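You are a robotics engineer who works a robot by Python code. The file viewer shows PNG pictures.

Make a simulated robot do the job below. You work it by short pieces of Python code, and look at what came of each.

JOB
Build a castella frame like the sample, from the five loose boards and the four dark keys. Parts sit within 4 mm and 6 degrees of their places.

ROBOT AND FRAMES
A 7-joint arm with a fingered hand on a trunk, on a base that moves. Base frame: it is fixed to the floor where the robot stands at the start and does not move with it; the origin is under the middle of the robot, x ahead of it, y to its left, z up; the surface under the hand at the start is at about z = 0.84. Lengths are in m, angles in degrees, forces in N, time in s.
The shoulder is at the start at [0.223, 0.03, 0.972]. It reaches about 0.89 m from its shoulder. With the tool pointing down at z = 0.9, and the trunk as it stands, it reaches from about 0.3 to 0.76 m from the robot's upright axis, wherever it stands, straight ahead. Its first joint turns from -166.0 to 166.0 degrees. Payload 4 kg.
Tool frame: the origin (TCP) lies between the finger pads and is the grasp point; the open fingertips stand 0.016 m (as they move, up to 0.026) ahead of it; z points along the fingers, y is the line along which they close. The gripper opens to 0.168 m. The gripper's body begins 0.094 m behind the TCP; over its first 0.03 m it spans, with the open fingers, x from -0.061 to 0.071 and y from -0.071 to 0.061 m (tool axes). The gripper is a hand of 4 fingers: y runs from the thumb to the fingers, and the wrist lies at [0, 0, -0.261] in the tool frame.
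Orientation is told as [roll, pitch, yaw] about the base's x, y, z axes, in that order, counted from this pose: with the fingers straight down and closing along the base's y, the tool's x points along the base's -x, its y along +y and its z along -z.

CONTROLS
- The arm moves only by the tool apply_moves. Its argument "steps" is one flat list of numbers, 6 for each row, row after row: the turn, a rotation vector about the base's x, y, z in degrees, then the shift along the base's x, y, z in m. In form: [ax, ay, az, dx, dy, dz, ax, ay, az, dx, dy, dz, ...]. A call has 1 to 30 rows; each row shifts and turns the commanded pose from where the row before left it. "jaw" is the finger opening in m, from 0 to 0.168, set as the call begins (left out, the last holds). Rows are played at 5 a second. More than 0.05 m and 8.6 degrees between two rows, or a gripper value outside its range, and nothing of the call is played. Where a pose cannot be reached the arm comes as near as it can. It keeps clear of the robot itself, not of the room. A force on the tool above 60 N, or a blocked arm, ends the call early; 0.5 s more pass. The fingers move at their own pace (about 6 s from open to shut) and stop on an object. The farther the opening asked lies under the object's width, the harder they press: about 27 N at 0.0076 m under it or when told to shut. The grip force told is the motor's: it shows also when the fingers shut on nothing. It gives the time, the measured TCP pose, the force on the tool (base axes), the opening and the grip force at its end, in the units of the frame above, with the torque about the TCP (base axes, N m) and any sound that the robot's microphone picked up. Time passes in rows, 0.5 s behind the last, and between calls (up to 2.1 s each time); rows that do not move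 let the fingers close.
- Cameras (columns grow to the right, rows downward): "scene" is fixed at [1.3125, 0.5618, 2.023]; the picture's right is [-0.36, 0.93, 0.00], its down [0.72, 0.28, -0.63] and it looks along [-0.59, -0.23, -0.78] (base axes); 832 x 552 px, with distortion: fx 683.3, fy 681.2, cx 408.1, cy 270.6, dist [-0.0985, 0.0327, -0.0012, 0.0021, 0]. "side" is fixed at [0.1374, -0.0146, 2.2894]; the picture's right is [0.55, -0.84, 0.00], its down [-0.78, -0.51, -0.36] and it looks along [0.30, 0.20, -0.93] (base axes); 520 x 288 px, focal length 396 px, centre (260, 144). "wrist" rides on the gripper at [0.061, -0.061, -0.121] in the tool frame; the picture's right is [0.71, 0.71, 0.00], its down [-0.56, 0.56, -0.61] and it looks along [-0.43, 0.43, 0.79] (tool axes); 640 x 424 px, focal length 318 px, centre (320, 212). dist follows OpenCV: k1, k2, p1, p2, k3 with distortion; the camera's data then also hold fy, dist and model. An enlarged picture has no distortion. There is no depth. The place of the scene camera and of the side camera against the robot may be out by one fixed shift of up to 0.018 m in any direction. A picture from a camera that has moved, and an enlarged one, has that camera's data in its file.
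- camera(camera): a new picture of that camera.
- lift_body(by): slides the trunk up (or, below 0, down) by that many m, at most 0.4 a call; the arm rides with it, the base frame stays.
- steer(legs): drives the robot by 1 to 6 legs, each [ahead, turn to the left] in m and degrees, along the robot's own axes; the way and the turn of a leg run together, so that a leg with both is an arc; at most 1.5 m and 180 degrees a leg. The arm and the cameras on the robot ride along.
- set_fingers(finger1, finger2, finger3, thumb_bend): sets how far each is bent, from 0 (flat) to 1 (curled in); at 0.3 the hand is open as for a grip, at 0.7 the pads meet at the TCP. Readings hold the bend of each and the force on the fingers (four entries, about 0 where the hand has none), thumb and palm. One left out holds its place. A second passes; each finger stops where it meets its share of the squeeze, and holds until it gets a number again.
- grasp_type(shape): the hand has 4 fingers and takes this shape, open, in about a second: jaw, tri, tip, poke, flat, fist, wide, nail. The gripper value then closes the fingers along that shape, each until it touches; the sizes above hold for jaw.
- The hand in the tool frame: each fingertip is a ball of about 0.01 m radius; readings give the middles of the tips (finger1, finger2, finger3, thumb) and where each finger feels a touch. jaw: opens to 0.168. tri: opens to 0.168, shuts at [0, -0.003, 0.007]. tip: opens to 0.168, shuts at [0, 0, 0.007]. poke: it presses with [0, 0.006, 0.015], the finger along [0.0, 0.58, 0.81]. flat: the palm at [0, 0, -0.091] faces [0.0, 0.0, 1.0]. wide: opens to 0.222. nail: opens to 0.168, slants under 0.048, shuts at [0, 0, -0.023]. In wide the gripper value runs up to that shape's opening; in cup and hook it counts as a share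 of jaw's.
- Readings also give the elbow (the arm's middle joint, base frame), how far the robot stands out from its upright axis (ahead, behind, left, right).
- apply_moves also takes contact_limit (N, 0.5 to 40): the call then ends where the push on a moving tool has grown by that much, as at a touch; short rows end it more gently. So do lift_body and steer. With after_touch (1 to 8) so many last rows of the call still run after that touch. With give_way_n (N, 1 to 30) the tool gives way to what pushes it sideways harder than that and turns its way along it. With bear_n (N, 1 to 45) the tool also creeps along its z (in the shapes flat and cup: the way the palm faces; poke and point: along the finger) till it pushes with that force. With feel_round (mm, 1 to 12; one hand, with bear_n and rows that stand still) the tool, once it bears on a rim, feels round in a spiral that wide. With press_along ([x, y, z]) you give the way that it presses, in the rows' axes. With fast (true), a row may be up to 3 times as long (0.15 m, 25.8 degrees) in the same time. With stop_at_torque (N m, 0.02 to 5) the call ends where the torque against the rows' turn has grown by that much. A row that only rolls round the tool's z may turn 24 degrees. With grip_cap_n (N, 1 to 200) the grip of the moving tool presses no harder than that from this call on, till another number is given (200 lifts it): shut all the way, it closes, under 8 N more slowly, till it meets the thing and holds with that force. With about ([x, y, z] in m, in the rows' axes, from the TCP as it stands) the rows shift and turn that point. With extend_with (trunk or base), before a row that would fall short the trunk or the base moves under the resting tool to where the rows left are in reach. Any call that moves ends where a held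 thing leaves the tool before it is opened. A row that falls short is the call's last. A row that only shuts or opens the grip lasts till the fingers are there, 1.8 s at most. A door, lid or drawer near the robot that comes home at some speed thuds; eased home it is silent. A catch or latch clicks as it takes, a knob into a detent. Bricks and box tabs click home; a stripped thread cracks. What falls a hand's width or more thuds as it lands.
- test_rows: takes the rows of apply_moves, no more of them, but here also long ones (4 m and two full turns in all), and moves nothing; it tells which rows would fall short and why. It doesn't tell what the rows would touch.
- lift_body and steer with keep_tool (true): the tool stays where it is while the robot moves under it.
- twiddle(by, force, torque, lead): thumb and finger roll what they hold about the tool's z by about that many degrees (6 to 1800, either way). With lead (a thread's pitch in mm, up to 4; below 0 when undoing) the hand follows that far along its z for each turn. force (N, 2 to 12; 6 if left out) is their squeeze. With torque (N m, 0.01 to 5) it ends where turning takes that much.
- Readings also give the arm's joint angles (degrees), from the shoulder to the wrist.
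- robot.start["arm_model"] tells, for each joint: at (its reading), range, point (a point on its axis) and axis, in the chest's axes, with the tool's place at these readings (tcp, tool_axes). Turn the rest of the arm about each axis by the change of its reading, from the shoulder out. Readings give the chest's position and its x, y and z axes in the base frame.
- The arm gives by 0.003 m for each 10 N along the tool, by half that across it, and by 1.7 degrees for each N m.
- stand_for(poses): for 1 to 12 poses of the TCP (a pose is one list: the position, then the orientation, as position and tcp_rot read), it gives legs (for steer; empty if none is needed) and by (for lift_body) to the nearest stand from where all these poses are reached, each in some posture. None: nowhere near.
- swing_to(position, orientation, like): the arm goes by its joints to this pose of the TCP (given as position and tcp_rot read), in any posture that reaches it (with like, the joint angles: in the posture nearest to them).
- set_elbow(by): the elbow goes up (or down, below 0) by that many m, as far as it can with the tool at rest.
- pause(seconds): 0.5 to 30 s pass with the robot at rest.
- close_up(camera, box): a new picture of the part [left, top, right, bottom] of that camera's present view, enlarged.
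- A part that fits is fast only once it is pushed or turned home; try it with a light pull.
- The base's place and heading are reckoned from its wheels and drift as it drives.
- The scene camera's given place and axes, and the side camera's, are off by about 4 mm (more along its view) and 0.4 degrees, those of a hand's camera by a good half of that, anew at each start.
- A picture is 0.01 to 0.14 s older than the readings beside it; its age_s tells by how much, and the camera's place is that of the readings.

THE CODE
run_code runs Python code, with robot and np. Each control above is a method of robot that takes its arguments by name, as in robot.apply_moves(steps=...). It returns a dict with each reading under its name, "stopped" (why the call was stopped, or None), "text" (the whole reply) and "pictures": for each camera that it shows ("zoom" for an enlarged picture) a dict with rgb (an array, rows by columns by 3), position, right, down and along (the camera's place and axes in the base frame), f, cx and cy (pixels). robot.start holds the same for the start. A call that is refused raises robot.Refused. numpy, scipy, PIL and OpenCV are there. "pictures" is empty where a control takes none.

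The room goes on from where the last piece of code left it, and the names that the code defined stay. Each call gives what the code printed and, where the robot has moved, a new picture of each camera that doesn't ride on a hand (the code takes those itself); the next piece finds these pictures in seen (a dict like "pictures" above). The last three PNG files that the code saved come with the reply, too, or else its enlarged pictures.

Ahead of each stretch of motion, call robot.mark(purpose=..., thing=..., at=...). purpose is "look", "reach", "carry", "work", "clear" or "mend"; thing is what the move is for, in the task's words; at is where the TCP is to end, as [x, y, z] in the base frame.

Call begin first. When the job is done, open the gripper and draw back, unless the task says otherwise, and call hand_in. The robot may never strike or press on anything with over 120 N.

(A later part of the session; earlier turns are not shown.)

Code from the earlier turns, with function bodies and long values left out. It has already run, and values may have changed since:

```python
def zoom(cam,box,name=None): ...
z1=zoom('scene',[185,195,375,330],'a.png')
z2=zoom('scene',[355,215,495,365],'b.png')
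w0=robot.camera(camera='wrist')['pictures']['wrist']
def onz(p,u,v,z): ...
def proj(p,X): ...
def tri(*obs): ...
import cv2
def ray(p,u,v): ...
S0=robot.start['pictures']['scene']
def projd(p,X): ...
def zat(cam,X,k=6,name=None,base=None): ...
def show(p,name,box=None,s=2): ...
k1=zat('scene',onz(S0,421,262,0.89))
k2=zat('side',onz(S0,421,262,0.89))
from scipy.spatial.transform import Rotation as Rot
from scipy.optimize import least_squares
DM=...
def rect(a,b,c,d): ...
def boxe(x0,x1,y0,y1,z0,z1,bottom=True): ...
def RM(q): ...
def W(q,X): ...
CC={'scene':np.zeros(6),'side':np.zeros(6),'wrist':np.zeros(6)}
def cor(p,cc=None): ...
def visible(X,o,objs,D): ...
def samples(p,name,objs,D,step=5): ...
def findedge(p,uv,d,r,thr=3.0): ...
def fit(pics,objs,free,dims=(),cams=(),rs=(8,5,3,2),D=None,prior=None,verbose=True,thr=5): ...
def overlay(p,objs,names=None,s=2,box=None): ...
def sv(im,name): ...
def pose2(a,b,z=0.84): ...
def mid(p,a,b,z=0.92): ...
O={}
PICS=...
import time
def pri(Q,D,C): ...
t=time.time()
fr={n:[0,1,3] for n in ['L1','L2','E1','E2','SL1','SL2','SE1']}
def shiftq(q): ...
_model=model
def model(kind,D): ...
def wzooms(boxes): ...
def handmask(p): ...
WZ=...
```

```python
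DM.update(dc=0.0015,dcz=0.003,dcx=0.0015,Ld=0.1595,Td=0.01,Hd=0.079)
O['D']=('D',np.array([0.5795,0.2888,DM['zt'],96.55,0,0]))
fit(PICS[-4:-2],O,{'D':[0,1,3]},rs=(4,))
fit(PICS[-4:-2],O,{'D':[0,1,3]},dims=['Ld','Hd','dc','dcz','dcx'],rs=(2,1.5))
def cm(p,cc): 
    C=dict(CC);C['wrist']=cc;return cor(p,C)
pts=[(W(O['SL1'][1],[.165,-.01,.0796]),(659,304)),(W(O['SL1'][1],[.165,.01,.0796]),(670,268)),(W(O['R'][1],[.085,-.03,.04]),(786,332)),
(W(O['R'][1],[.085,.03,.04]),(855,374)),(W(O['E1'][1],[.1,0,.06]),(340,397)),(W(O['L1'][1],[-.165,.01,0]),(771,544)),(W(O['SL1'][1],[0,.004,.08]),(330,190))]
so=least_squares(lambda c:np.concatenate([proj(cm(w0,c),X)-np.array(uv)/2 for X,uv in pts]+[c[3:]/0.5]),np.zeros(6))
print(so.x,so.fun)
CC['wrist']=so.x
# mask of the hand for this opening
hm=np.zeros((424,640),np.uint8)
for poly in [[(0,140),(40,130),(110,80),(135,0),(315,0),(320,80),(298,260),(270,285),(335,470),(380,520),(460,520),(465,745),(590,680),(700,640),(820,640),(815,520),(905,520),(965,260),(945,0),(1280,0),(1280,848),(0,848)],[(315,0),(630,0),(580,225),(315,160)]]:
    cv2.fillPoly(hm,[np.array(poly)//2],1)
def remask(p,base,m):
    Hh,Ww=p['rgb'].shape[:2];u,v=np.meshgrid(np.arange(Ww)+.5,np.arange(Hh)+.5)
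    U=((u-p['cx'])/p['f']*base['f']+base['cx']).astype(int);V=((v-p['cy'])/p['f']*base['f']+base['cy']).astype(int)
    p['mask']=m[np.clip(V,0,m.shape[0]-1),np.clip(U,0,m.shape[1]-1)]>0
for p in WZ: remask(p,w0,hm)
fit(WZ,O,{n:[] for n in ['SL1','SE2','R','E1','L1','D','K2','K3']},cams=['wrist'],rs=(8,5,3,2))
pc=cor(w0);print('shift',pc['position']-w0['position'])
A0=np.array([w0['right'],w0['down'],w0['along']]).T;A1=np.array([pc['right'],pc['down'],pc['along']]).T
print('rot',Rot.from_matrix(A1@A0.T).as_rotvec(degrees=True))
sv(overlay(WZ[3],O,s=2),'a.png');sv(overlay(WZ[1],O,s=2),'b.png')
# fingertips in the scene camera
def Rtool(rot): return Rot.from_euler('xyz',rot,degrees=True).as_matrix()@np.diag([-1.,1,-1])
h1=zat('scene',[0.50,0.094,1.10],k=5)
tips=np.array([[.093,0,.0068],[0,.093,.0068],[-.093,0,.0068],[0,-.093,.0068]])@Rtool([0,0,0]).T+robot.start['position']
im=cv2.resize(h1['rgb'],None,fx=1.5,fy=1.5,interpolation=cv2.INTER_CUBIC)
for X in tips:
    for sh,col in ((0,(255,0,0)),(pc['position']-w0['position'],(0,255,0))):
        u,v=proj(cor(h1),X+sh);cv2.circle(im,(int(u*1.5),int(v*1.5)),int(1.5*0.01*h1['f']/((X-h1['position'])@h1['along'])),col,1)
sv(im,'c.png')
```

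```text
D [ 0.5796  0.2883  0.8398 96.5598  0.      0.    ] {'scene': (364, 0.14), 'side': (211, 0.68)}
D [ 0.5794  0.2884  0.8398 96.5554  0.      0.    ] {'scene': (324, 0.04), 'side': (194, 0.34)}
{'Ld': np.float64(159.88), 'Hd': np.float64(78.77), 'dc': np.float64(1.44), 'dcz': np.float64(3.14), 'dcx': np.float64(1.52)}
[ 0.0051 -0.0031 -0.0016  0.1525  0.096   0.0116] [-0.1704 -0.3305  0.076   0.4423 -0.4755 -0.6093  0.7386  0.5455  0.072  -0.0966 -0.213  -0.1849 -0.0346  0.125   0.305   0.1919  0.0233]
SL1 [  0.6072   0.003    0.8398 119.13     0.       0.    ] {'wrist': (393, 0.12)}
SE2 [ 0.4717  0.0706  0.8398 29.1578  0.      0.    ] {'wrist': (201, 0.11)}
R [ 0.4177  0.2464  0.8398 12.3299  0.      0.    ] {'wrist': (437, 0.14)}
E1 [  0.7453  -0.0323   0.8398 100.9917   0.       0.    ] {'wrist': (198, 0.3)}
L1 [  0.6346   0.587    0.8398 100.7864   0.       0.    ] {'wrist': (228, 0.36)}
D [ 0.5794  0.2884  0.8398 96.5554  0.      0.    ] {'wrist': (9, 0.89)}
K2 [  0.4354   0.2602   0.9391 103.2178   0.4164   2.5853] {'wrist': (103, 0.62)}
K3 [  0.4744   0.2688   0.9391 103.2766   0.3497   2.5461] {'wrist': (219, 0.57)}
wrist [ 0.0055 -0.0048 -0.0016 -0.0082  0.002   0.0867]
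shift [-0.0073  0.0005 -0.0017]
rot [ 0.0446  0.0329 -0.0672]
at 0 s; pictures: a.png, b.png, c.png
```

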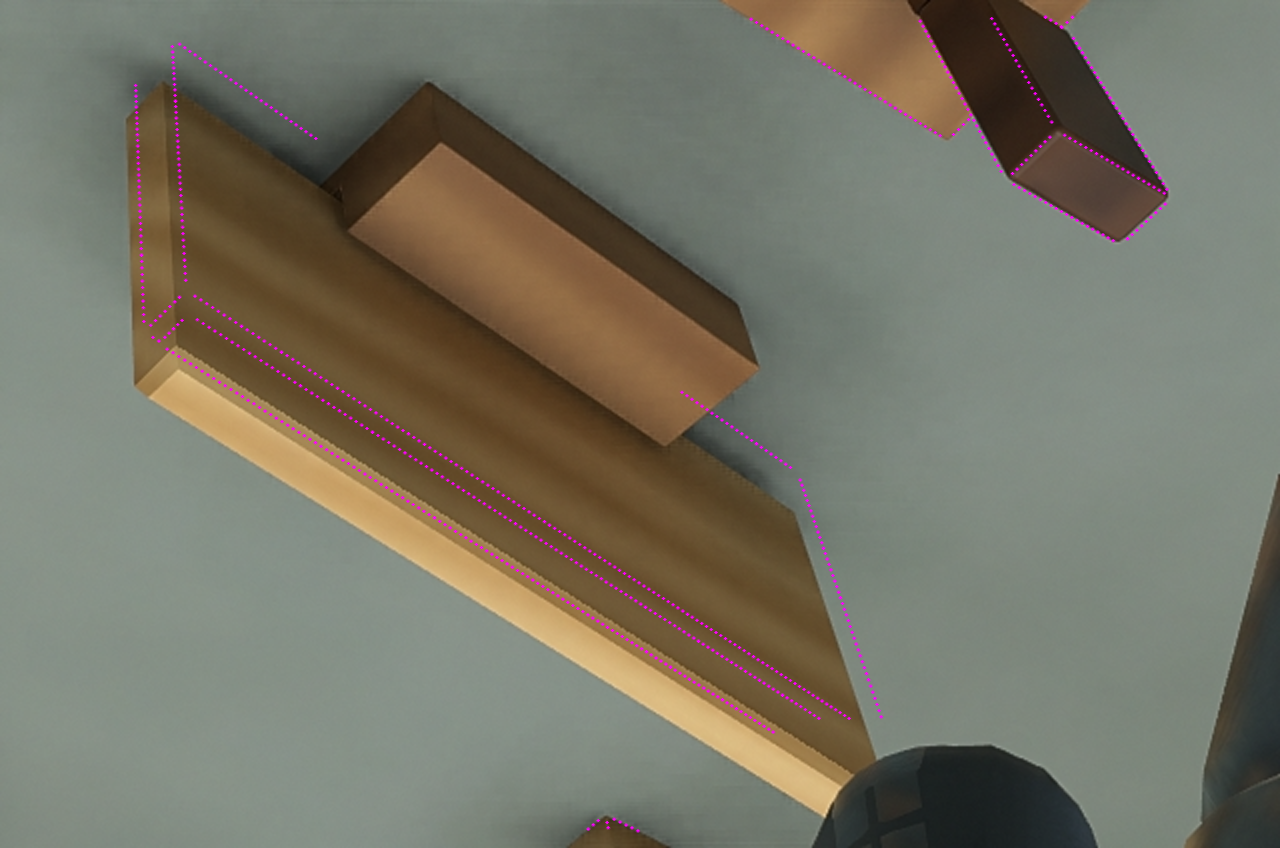

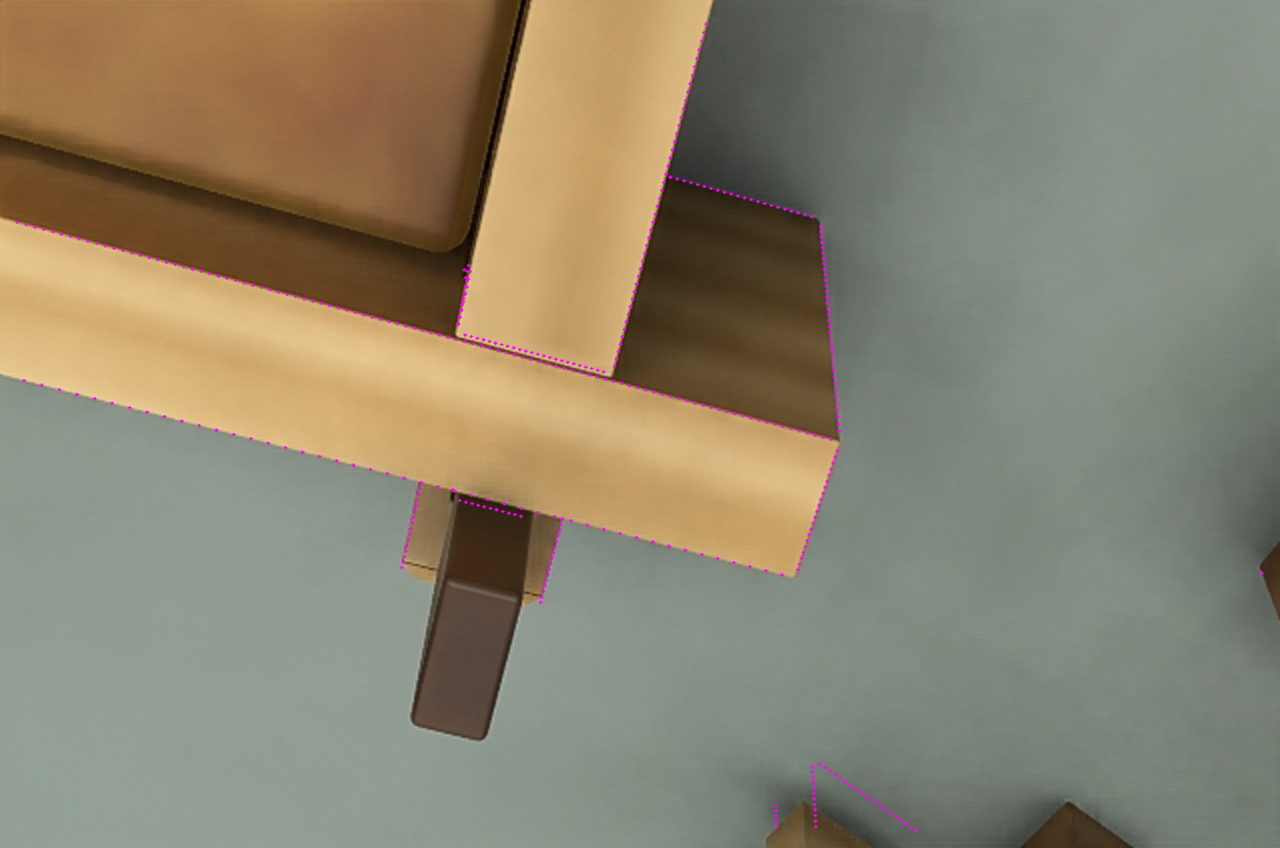

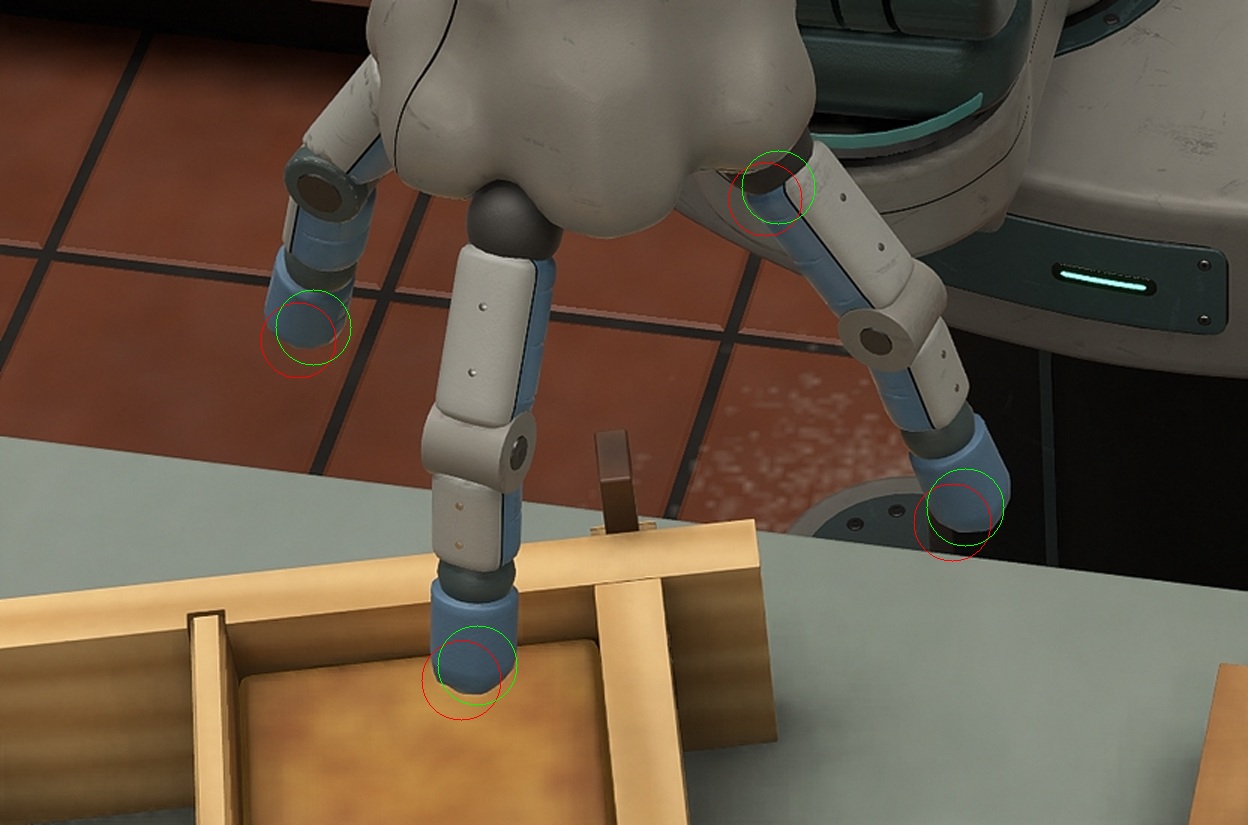

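```python
DM.update(dc=0.0015,dcz=0.003,dcx=0.0015,Ld=0.159,Td=0.01,Hd=0.079)
O['D']=('D',np.array([0.5845,0.2903,DM['zt']+0.007,96.55,0,0]))
fit(PICS[-4:-2]+[WZ[3]],O,{'D':[0,1,2,3,4]},rs=(10,6,3))
fit(PICS[-4:-2]+[WZ[3]],O,{'D':[0,1,2,3,4]},dims=['Ld','Td','Hd','dc','dcz','dcx'],rs=(2,1.5))
sv(overlay(WZ[3],O,s=1.5),'a.png')
ra=zoom('scene',[330,60,500,240]);ra['cam']='scene';show(ra,'b.png',None,1.5)
rb=zoom('side',[170,220,310,288]);rb['cam']='side';show(rb,'c.png',None,2)
P=[[0.713,0.597,0.91,0,0,58],[0.64,0.714,0.94,0,0,56],[0.64,0.714,1.03,0,0,56],[0.33,0.514,0.91,0,0,-21],[0.364,0.243,0.94,0,0,58],[0.685,0.468,0.94,0,0,56],[0.713,0.597,1.03,0,0,58]]
print(robot.stand_for(poses=P))
```

```text
D [ 0.5839  0.2902  0.8466 96.5766  0.146   0.    ] {'scene': (366, 0.07), 'side': (225, 0.17), 'wrist': (314, 0.16)}
D [ 0.5838  0.291   0.8456 96.5523  0.1204  0.    ] {'scene': (348, 0.05), 'side': (224, 0.11), 'wrist': (317, 0.06)}
{'Ld': np.float64(160.62), 'Td': np.float64(9.84), 'Hd': np.float64(80.0), 'dc': np.float64(1.38), 'dcz': np.float64(3.22), 'dcx': np.float64(1.52)}
{'stopped': None, 'text': 'legs: [[0.0, 59.0], [0.4373, 0.0], [0.0, -29.0]]\nby: -0.1', 'legs': [[0.0, 59.0], [0.4373, 0.0], [0.0, -29.0]], 'by': -0.1, 'pictures': {}}
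at 0 s; pictures: scene, side, a.png, b.png, c.png
```

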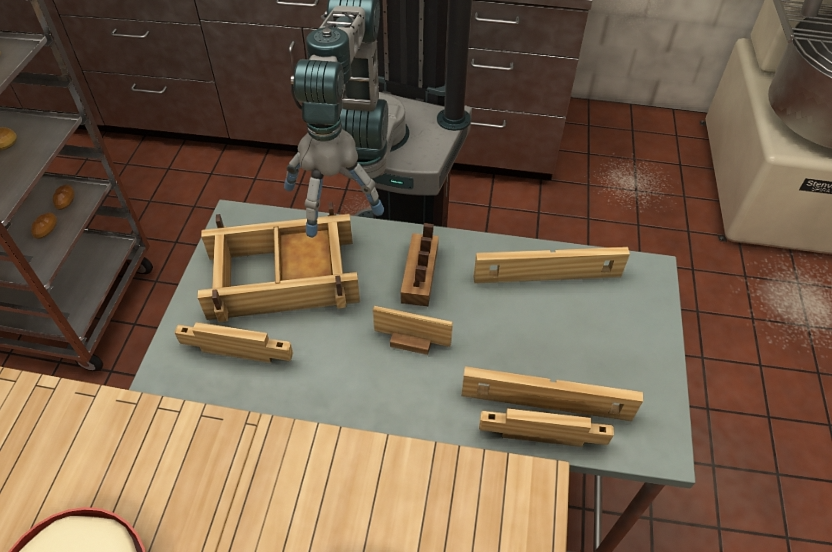

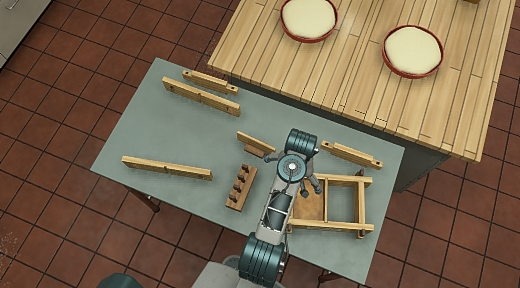

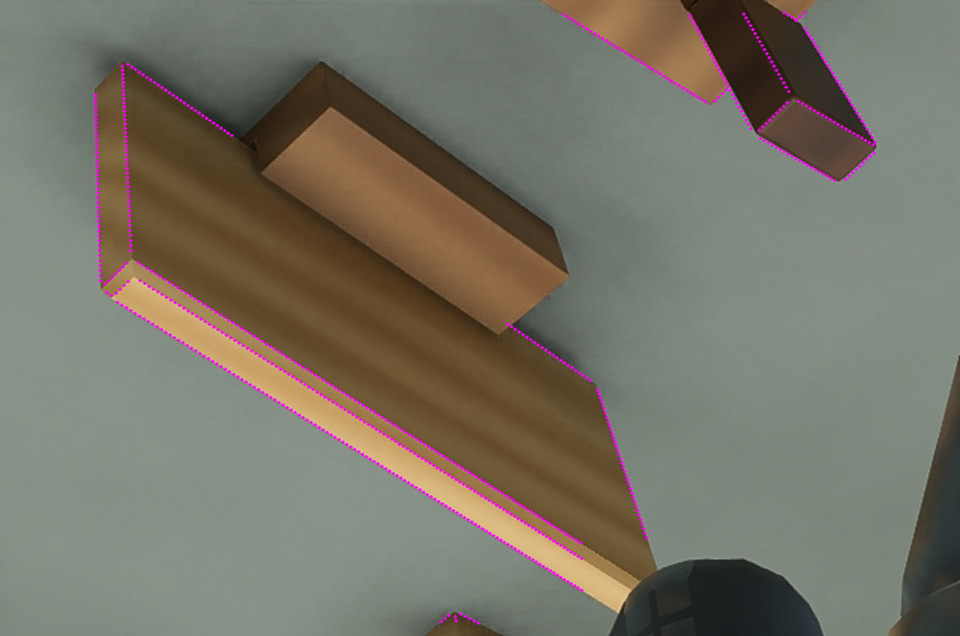

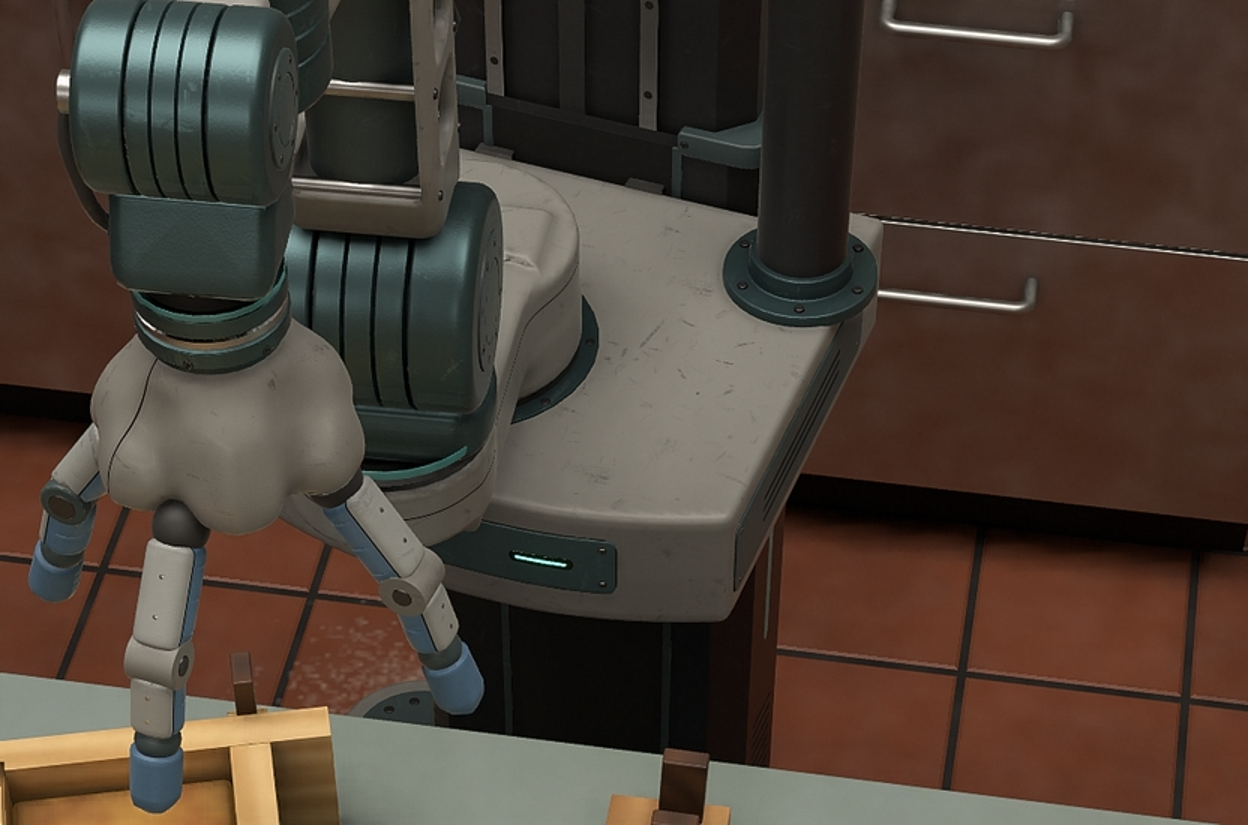

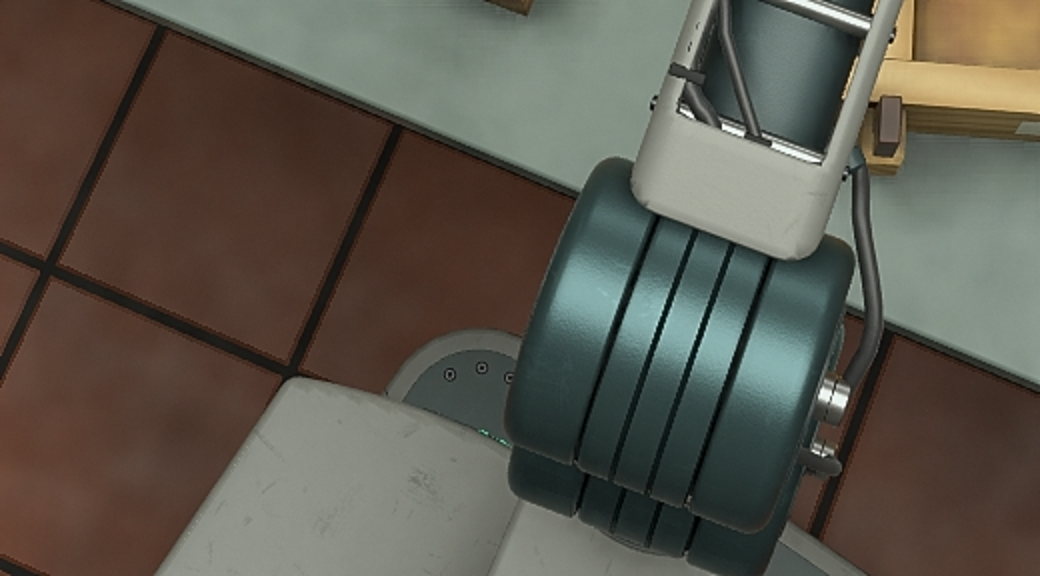

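```python
X,e=tri((cor(ra),738/1.5,520/1.5),(cor(rb),289/2,378/2));print('shelf corner',X,e)
print('shelf rear',onz(cor(ra),882/1.5,222/1.5,X[2]),'post',onz(cor(ra),800/1.5,275/1.5,X[2]),'front',onz(cor(ra),490/1.5,500/1.5,X[2]))
print('caster',tri((cor(ra),400/1.5,705/1.5),(cor(rb),480/2,420/2)), onz(cor(rb),480/2,330/2,0.15),onz(cor(rb),388/2,395/2,0.15))
for z in (0.7,0.72,0.74,0.76): print(z,onz(cor(ra),728/1.5,620/1.5,z))
for z in (0.80,0.82,0.84,0.86): print('link1 bottom front',z,onz(cor(ra),400/1.5,560/1.5,z))
print('edge',[onz(cor(rb),u/2,v/2,0.84) for u,v in [(110,0),(570,190),(1036,380)]])
AM=robot.start['arm_model']
def fk(q):
    R=np.eye(3);t=np.zeros(3);pts=[]
    for i in range(7):
        p=np.array(AM['point'][i]);a=np.array(AM['axis'][i]);pts.append(R@p+t)
        Ri=Rot.from_rotvec(a/np.linalg.norm(a)*(q[i]-AM['at'][i]),degrees=True).as_matrix()
        t=R@(p-Ri@p)+t;R=R@Ri
    return R@np.array(AM['tcp'])+t,R@np.array(AM['tool_axes']).T,pts
print(fk(AM['at'])[:2])
p0=np.array(robot.start['position'])
for T,yaw in [([0.753,-0.033,0.91],56),([0.753,-0.033,0.91],-34),([0.753,-0.033,1.06],56),([0.80,0,0.91],0),([0.82,0,0.91],0),([0.78,0,1.03],0),([0.33,0,0.91],0)]:
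    print(T,robot.test_rows(steps=[0,0,yaw,*(np.array(T)-p0)])['text'])
show(zoom('side',[60,150,260,288]),'a.png',None,2)
```

```text
shelf corner [0.1356 0.1922 0.8839] [0.0021, 0.0021]
shelf rear [-0.1378  0.1895  0.8839] post [-0.0741  0.1598  0.8839] front [0.1669 0.0631 0.8839]
caster (array([0.1975, 0.0716, 0.7688]), [0.0511, 0.0511]) [0.2362 0.2041 0.15  ] [0.1647 0.233  0.15  ]
0.7 [0.0304 0.158  0.7   ]
0.72 [0.0498 0.1641 0.72  ]
0.74 [0.0691 0.1702 0.74  ]
0.76 [0.0884 0.1763 0.76  ]
link1 bottom front 0.8 [ 0.1474 -0.0029  0.8   ]
link1 bottom front 0.82 [0.1664 0.0063 0.82  ]
link1 bottom front 0.84 [0.1854 0.0155 0.84  ]
link1 bottom front 0.86 [0.2044 0.0248 0.86  ]
edge [array([0.2342, 0.3775, 0.84  ]), array([0.2827, 0.1341, 0.84  ]), array([ 0.3306, -0.1008,  0.84  ])]
(array([0.5008, 0.0944, 0.051 ]), array([[-1.    ,  0.    ,  0.    ],
       [ 0.    ,  1.    ,  0.0002],
       [ 0.    ,  0.0002, -1.    ]]))
[0.753, -0.033, 0.91] every row is in reach
fingertips at the last pose, as now bent (base frame): [[0.7, -0.109, 0.905], [0.675, 0.02, 0.905], [0.804, 0.045, 0.905], [0.829, -0.084, 0.905]]
[0.753, -0.033, 0.91] every row is in reach
fingertips at the last pose, as now bent (base frame): [[0.675, 0.02, 0.905], [0.804, 0.045, 0.905], [0.829, -0.084, 0.905], [0.7, -0.109, 0.905]]
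[0.753, -0.033, 1.06] would fall short: row 1 (row 1: joint 6 at its end (1 is at the shoulder); short by 0.052 m and 10.0 degrees; no clear posture reaches the last pose from here; it does with the base 0.1 m ahead and 0.0 to the left; it does with the tool turned by [-8.0, -12.0, 0.0] degrees about the base axes; with extend_with the robot looks for a place from which the rows are in reach)
fingertips at the last pose, as now bent (base frame): [[0.7, -0.109, 1.055], [0.675, 0.02, 1.055], [0.804, 0.045, 1.055], [0.829, -0.084, 1.055]]
[0.8, 0, 0.91] would fall short: row 1 (row 1: the arm can't take that pose from this posture; short by 0.047 m and 0.0 degrees; no clear posture reaches the last pose from here; it does with the base 0.1 m ahead and 0.0 to the left; it does with the tool turned by [0.0, -15.0, 0.0] degrees about the base axes; with extend_with the robot looks for a place from which the rows are in reach)
fingertips at the last pose, as now bent (base frame): [[0.706, 0.001, 0.905], [0.799, 0.094, 0.905], [0.892, 0.001, 0.905], [0.799, -0.092, 0.905]]
[0.82, 0, 0.91] would fall short: row 1 (row 1: the arm can't take that pose from this posture; short by 0.073 m and 0.0 degrees; no clear posture reaches the last pose from here; it does with the base 0.1 m ahead and 0.0 to the left; it does with the tool turned by [0.0, -15.0, 0.0] degrees about the base axes; with extend_with the robot looks for a place from which the rows are in reach)
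fingertips at the last pose, as now bent (base frame): [[0.726, 0.001, 0.905], [0.819, 0.094, 0.905], [0.912, 0.001, 0.905], [0.819, -0.092, 0.905]]
[0.78, 0, 1.03] would fall short: row 1 (row 1: the arm can't take that pose from this posture; short by 0.066 m and 0.0 degrees; no clear posture reaches the last pose from here; it does with the base 0.1 m ahead and 0.0 to the left; it does with the tool turned by [0.0, -15.0, 0.0] degrees about the base axes; with extend_with the robot looks for a place from which the rows are in reach)
fingertips at the last pose, as now bent (base frame): [[0.686, 0.001, 1.025], [0.779, 0.094, 1.025], [0.872, 0.001, 1.025], [0.779, -0.092, 1.025]]
[0.33, 0, 0.91] every row is in reach
fingertips at the last pose, as now bent (base frame): [[0.236, 0.001, 0.905], [0.329, 0.094, 0.905], [0.422, 0.001, 0.905], [0.329, -0.092, 0.905]]
at 0 s; pictures: scene, side, a.png
```

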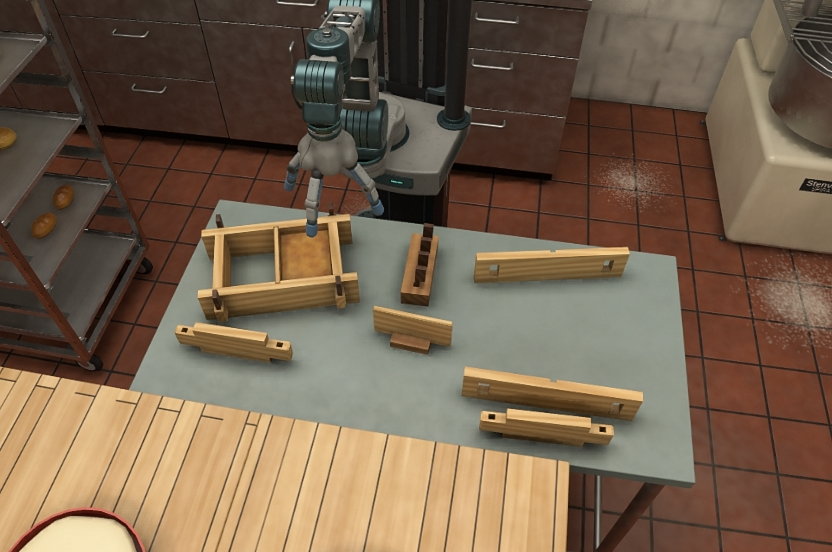

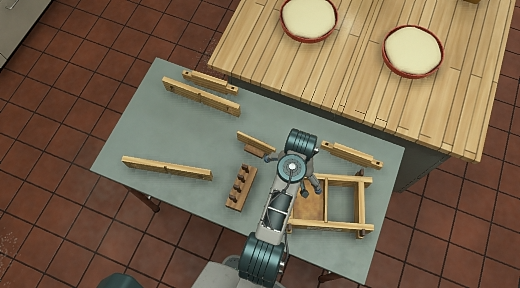

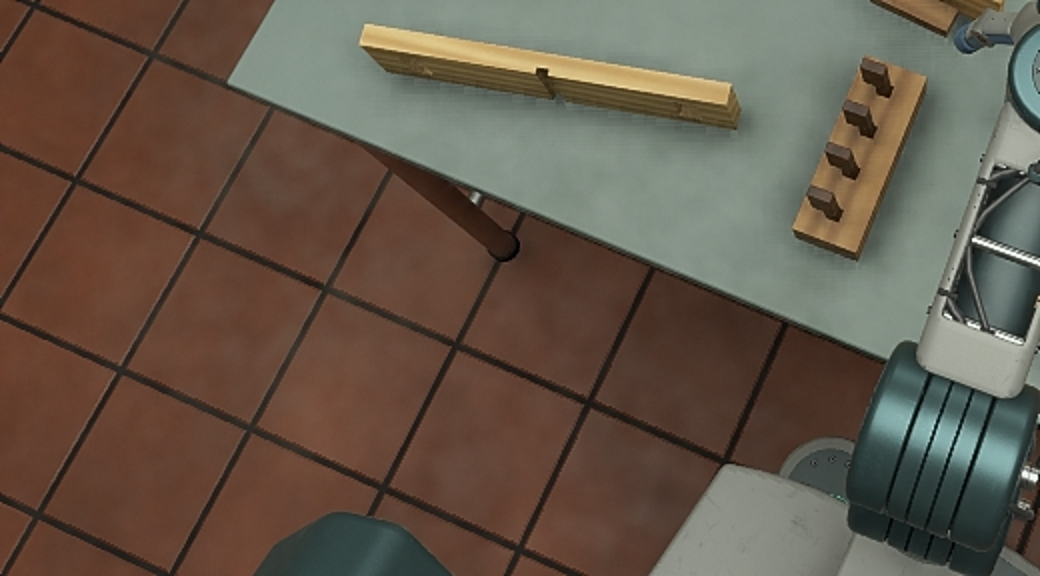

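```python
sh0=np.array([-0.0075,0.0,0.0])
tcpV=np.array(robot.start['position'])+sh0
def onx(p,u,v,x):
    o,d=ray(p,u,v);return o+d*(x-o[0])/d[0]
for nm,uv,dx in [('f2 base',(778,158),0),('f2 knuckle cap',(876,341),0.012),('f2 distal',(935,432),0),('f2 end',(977,527),0),('th knuckle cap',(318,190),0.012),('th end',(303,343),0)]:
    print(nm,onx(cor(h1),uv[0]/1.5,uv[1]/1.5,tcpV[0]+dx)-tcpV)
for nm,uv in [('f3 base',(513,222)),('f3 knuckle',(476,440)),('f3 end',(473,685))]:
    o,d=ray(cor(h1),uv[0]/1.5,uv[1]/1.5);print(nm,o+d*(tcpV[1]-o[1])/d[1]-tcpV)
sd=zoom('side',[60,150,260,288]);sd['cam']='side'
nT=np.array([0.980,0.1975]);sT=np.array([-0.1975,0.980])
def ds(X): return np.array([(X[:2]-np.array([0.31,0]))@nT,X[:2]@sT])
leg=onz(cor(sd),503/2,246/2,0.01);print('leg',leg,ds(leg))
for n in O: print(n,ds(O[n][1]))
print('mixer',onz(S0,722,238,0))
# sample keys
i=0
for n in ('SE1','SE2'):
    for s in (1,-1):
        X=W(O[n][1],[s*(0.095+0.0112),0,0.102]);O['SK%d'%i]=('K',np.array([*X,O[n][1][3]+(0 if s>0 else 180),0,0]));i+=1
fit(PICS,O,{'SK%d'%i:[0,1,2] for i in range(4)},rs=(5,3,2))
for i in range(4):
    n=('SE1','SE2')[i//2];print((O['SK%d'%i][1][:3]-O[n][1][:3])@RM(O[n][1]))
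print((O['SL2'][1][:3]-O['SL1'][1][:3])@RM(O['SL1'][1]))
print('SK0 in E1 frame',(W(O['SK0'][1],[[.011,.005,0],[.011,-.005,0]])-O['E1'][1][:3])@RM(O['E1'][1]))
```

```text
f2 base [-0.      0.0487  0.0962]
f2 knuckle cap [0.012  0.0772 0.0557]
f2 distal [-0.     0.086  0.016]
f2 end [-0.      0.0963 -0.0147]
th knuckle cap [ 0.012  -0.0753  0.056 ]
th end [-0.     -0.0968 -0.0157]
f3 base [ 0.0453 -0.      0.0987]
f3 knuckle [ 0.0766 -0.      0.055 ]
f3 end [ 0.0958  0.     -0.0132]
leg [0.2045 0.7479 0.01  ] [0.0443 0.6925]
L1 [0.4341 0.45  ]
L2 [0.1144 0.44  ]
E1 [ 0.4202 -0.1789]
E2 [0.5056 0.4454]
SL1 [ 0.2919 -0.117 ]
SL2 [ 0.13   -0.1687]
SE1 [ 0.2486 -0.262 ]
SE2 [ 0.1724 -0.024 ]
D [0.3258 0.1698]
R [0.1542 0.159 ]
K0 [0.0944 0.1678]
K1 [0.1343 0.1684]
K2 [0.1743 0.169 ]
K3 [0.2142 0.1697]
mixer [-0.8421  1.0921  0.    ]
SK0 [ 0.6866 -0.0959  0.9416 29.1279  0.      0.    ] {'scene': (155, 0.3), 'side': (58, 0.28)}
SK1 [  0.5009  -0.1993   0.9417 209.1279   0.       0.    ] {'scene': (51, 0.22), 'side': (29, 0.4)}
SK2 [ 0.5642  0.1223  0.94   29.1578  0.      0.    ] {'scene': (69, 0.63), 'side': (8, 0.35)}
SK3 [  0.3791   0.0193   0.9415 209.1578   0.       0.    ] {'scene': (52, 0.67), 'side': (26, 0.87)}
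[ 0.1066 -0.      0.1018]
[-0.1059  0.      0.1019]
[0.1059 0.0001 0.1002]
[-0.1059  0.0003  0.1017]
[0.   0.17 0.  ]
SK0 in E1 frame [[-0.043   0.0608  0.1018]
 [-0.0525  0.0577  0.1018]]
at 0 s; pictures: 070_zoom.png
```

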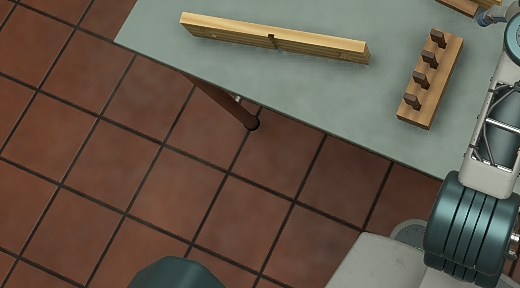

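```python
G=dict(t=np.array([-0.0075,0.0003,-0.001]),yaw=0.0,ref=np.array([0.55,0.1,0.9]))
def Rz(a): return Rot.from_euler('z',a,degrees=True).as_matrix()
def B2V(X): return (np.asarray(X)-G['ref'])@Rz(G['yaw']).T+G['ref']+G['t']
def V2B(X): return (np.asarray(X)-G['t']-G['ref'])@Rz(G['yaw'])+G['ref']
CMD=np.array([0.5012,0.0944,1.1016,0,0,0.])
LOG=[]
def rep(r):
    global last
    last=r;LOG.append((CMD.copy(),{k:v for k,v in r.items() if k!='pictures'}))
    print('cmd',CMD,'| stopped',r['stopped'])
    for k in r:
        if k in ('position','tcp_rot','wrist_force','ft_torque','finger_gap','finger_force','finger forces','fingertips','joint angles','chest position') or k not in robot.start: print('  ',k,r[k])
    return r
def plan(wps,win=0.6,start=None):
    # wps: (pose6, speed m/s[, deg/s])
    P=[np.array(CMD if start is None else start,float)];T=[0]
    for w in wps:
        p=np.array(w[0],float);om=w[2] if len(w)>2 else 40
        T.append(T[-1]+max(np.linalg.norm(p[:3]-P[-1][:3])/w[1],np.linalg.norm(p[3:]-P[-1][3:])/om,1e-3));P.append(p)
    P=np.array(P);T=np.array(T);n=int(np.ceil((T[-1]+win)/0.2-1e-6));ts=np.linspace(-win/2,T[-1]+win/2,n+1)
    o=np.linspace(-win/2,win/2,21)
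    Q=np.array([[np.interp(t+o,T,P[:,j]).mean() for j in range(6)] for t in ts])
    R=Rot.from_euler('xyz',Q[:,3:],degrees=True)
    return np.hstack([(R[1:]*R[:-1].inv()).as_rotvec(degrees=True),np.diff(Q[:,:3],axis=0)]),Q
def test(wps,**k):
    rows,Q=plan(wps,**k);print(len(rows),robot.test_rows(steps=rows[:30].ravel().tolist())['text'].split('\n')[0])
def go(wps,win=0.6,hold=0,**kw):
    global CMD
    rows,Q=plan(wps,win)
    if hold: rows=np.vstack([rows,np.zeros((hold,6))]);Q=np.vstack([Q]+[Q[-1]]*hold)
    for i in range(0,len(rows),30):
        r=robot.apply_moves(steps=rows[i:i+30].ravel().tolist(),**kw)
        CMD=Q[min(i+30,len(rows))].copy()
        if r['stopped']:
            y=CMD[5];CMD=np.array([*r['position'],*r['tcp_rot']]);CMD[5]+=360*round((y-CMD[5])/360);print(r['text']);break
    return rep(r)
def PB(XV,yawV,roll=0,pitch=0): return np.array([*V2B(XV),roll,pitch,yawV-G['yaw']])
def up(p,dz,dx=0,dy=0): return np.array(p)+[dx,dy,dz,0,0,0]
gE1=PB(W(O['E1'][1],[0,0,0.074]),O['E1'][1][3]-135)
print(gE1)
robot.mark(purpose='reach',thing='first end board',at=gE1[:3].tolist())
rep(robot.lift_body(by=0.05,keep_tool=True))
wp=[(up(gE1,0.10,-0.012),0.2),(up(gE1,0.05),0.1)]
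test(wp)
```

```text
[  0.7528  -0.0326   0.9148   0.       0.     -34.0083]
cmd [0.5012 0.0944 1.1016 0.     0.     0.    ] | stopped None
   position [0.5022, 0.094, 1.1006]
   tcp_rot [0.0, 0.0, 0.0]
   wrist_force [0.1, -1.1, 0.5]
   ft_torque [0.0, -0.04, -0.03]
   finger_gap 0.1679
   finger_force 0.1
   finger forces [0.1, 0.0, 0.0, 0.0, 0.0, 0.0]
   fingertips [[0.093, 0.0003, 0.0069], [0.0003, 0.0934, 0.0068], [-0.0928, -0.0006, 0.0067], [-0.0003, -0.0924, 0.0068]]
   joint angles [-10.2, -3.1, -8.5, 106.2, -0.1, 82.3, -76.7]
   chest position [-0.0001, 0.0003, 1.1011]
13 every row is in reach
at 1 s; pictures: scene, side
```

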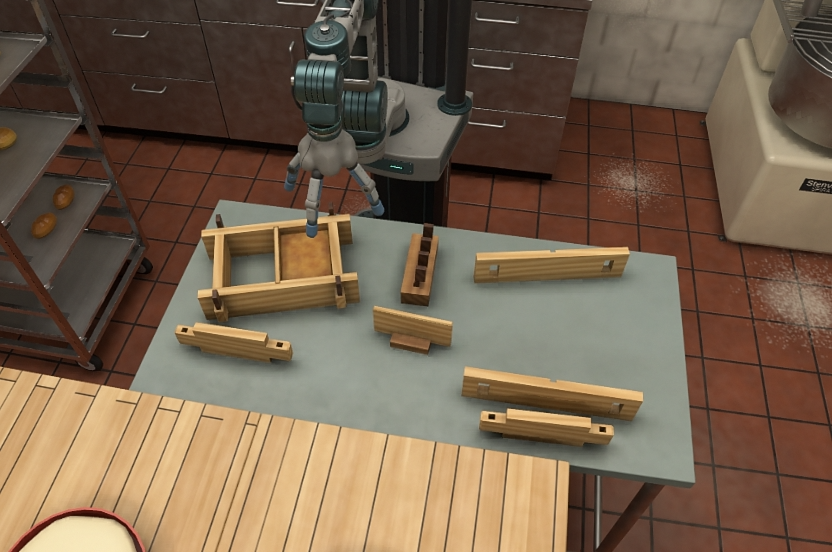

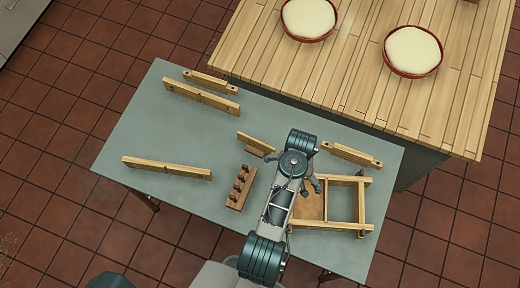

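```python
WCAL=[]
def wrec(p,r):
    pc=cor(p);WCAL.append(dict(cmd=CMD.copy(),pos=np.array(r['position']),rot=np.array(r['tcp_rot']),gp=p['position'].copy(),gA=np.array([p['right'],p['down'],p['along']]).T,vp=pc['position'],vA=np.array([pc['right'],pc['down'],pc['along']]).T))
    w=WCAL[-1];print('V-given',w['vp']-w['gp'],Rot.from_matrix(w['vA']@w['gA'].T).as_rotvec(degrees=True),'given in tool',(w['gp']-w['pos'])@Rtool(w['rot']))
wrec(w0,robot.start)
WZ2=wzooms([[145,0,345,132],[230,80,390,186],[310,130,470,236],[310,170,470,276],[380,60,520,200],[120,130,240,210],[350,260,450,326]])
for p in WZ2: remask(p,w0,hm)
fit(WZ2,O,{n:[] for n in ['SL1','SE2','R','E1','L1','D']},cams=['wrist'],rs=(5,3,2),verbose=False);wrec(WZ2[0],last)
wp=[(up(gE1,0.11,-0.012),0.105),(up(gE1,0.055),0.06)]
r=go(wp,jaw=0.06)
w1=robot.camera(camera='wrist')['pictures']['wrist'];w1['cam']='wrist'
def winit(p):
    A=np.array([p['right'],p['down'],p['along']]).T
    CC['wrist']=np.concatenate([A.T@(B2V(p['position'])-p['position']),A.T@[0,0,G['yaw']]])
winit(w1)
sv(overlay(w1,O,s=2),'a.png')
h2=zat('scene',B2V(CMD[:3]),k=5,name='b.png')
```

```text
V-given [-0.0073  0.0005 -0.0017] [ 0.0446  0.0329 -0.0672] given in tool [ 0.0617 -0.059  -0.1215]
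V-given [-0.0072  0.0005 -0.0015] [ 0.0423  0.0408 -0.0638] given in tool [ 0.0617 -0.059  -0.1215]
cmd [  0.7528  -0.0326   0.9698   0.       0.     -34.0083] | stopped None
   position [0.7518, -0.0321, 0.9704]
   tcp_rot [0.0, 0.1, -34.0]
   wrist_force [-0.7, 0.4, -0.5]
   ft_torque [0.02, 0.0, 0.0]
   finger_gap 0.0589
   finger_force 0.1
   finger forces [0.0, 0.0, 0.1, 0.0, 0.1, 0.0]
   fingertips [[0.0388, -0.0002, 0.0074], [0.0004, 0.0393, 0.0065], [-0.0398, 0.0001, 0.0071], [-0.0001, -0.0393, 0.0072]]
   joint angles [2.3, 0.6, 56.9, 37.0, -0.4, 86.2, -58.5]
   joints allow a turn about the tool's z of [250.0, -140.0]
   chest position [-0.0002, -0.0001, 1.1024]
at 6 s; pictures: scene, side, a.png, b.png
```

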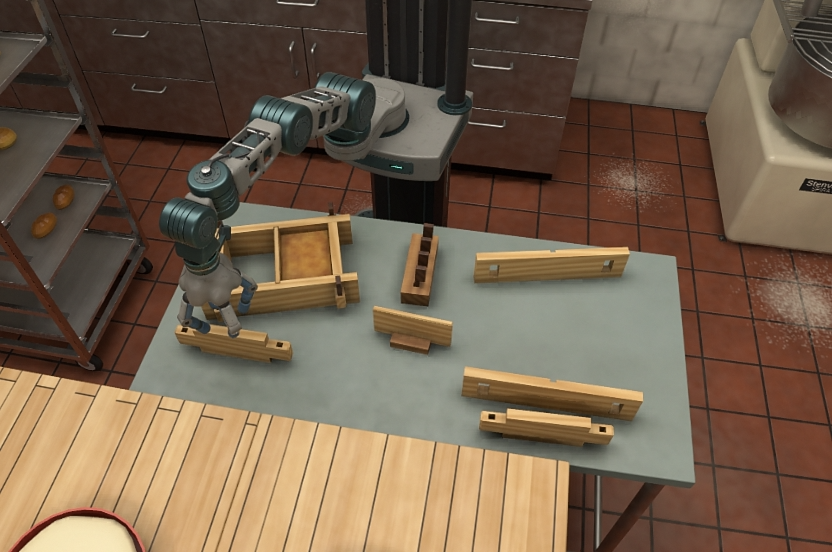

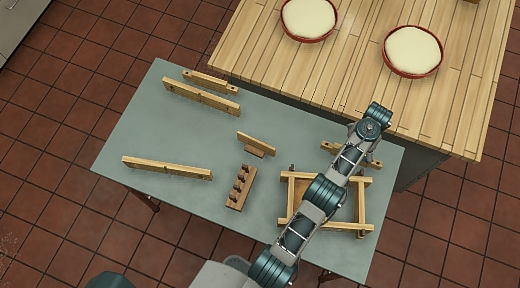

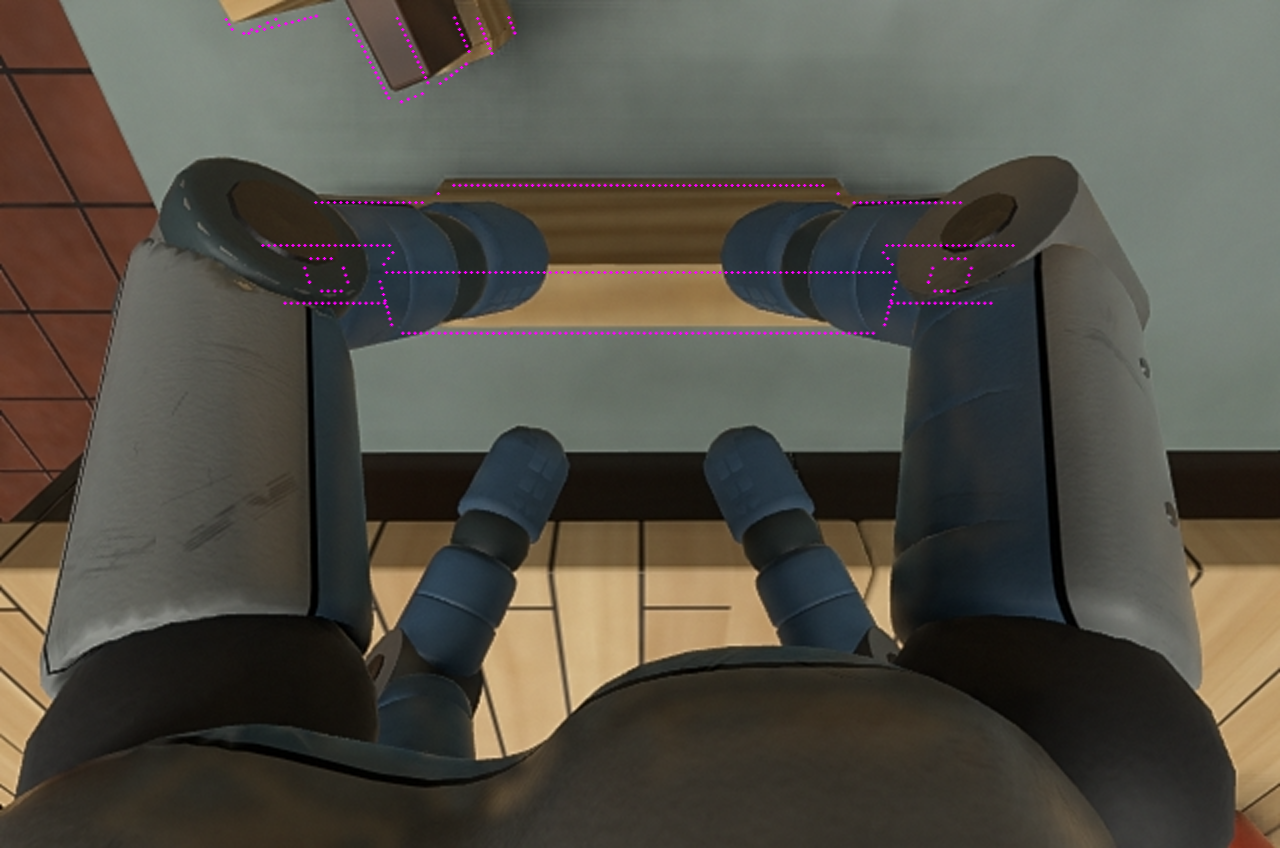

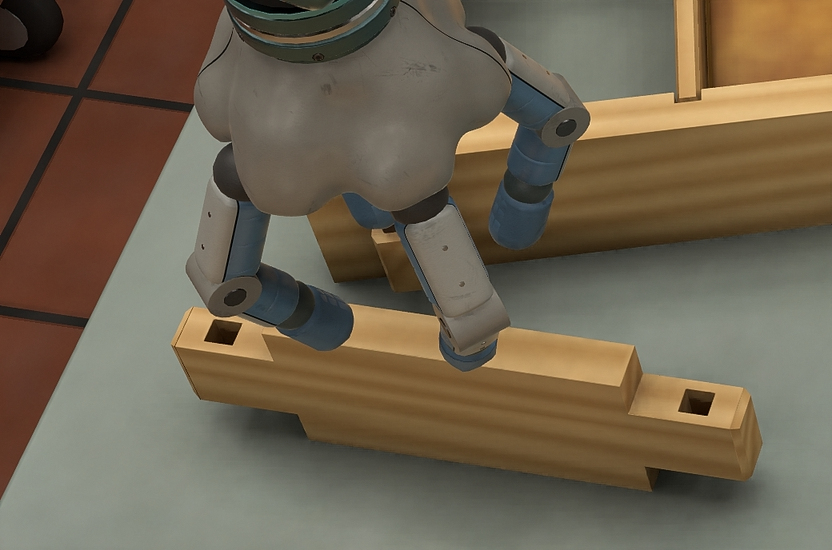

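```python
def toolcam(p):
    return dict(p,position=np.array([0.061,-0.061,-0.121]),right=np.array([.7071,.7071,0]),down=np.array([-.5582,.5582,-.6139]),along=np.array([-.4341,.4341,.7894]))
print('given in tool',(w1['position']-last['position'])@Rtool(last['tcp_rot']), np.array([w1['right'],w1['down'],w1['along']])@Rtool(last['tcp_rot']))
def onax(p,u,v,ax,val):
    o,d=ray(p,u,v);return o+d*(val-o[ax])/d[ax]
for w,(a,b) in ((w0,((1074,183),(175,183))),(w1,((979,222),(278,225)))):
    print(onax(toolcam(w),a[0]/2,a[1]/2,1,-0.012),onax(toolcam(w),b[0]/2,b[1]/2,0,0.013))
Rt=Rtool(CMD[3:]);c=B2V(CMD[:3])
def intool(p,c,Rt): return dict(p,position=(p['position']-c)@Rt,right=p['right']@Rt,down=p['down']@Rt,along=p['along']@Rt)
ht=intool(cor(h2),c,Rt);print(ht['position'])
print('f1 cap',onax(ht,566,127,1,0.012),'f3 cap',onax(ht,235,298,1,0.012))
print('f1 tip',onax(ht,517,228,1,0),'f3 tip',onax(ht,332,329,1,0))
print(proj(toolcam(w1),np.array(last['fingertips']))*2)
print(proj(ht,np.array(last['fingertips'])))
h3=zat('side',c+[0,0,0.03],k=5);show(h3,'a.png',None,2.5)
show(h2,'b.png',(150,0,650,400),2.5)
```

```text
given in tool [ 0.0606 -0.0612 -0.1206] [[ 0.7075  0.7067 -0.0002]
 [-0.5588  0.5594 -0.6122]
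 [-0.4326  0.4332  0.7907]]
[ 0.0791 -0.012  -0.05  ] [ 0.013  -0.0802 -0.0547]
[ 0.0703 -0.012  -0.0449] [ 0.013  -0.0714 -0.0498]
[-0.1377  0.8112 -1.058 ]
f1 cap [ 0.067   0.012  -0.0526] f3 cap [-0.0683  0.012  -0.0514]
f1 tip [0.04   0.     0.0053] f3 tip [-0.0395  0.      0.0081]
[[766.1505 273.8151]
 [744.5521 466.988 ]
 [536.0016 467.4637]
 [511.0052 273.5987]]
[[515.0653 232.269 ]
 [470.3382 346.321 ]
 [330.7381 328.1551]
 [381.6308 212.5654]]
at 6 s; pictures: a.png, b.png
```

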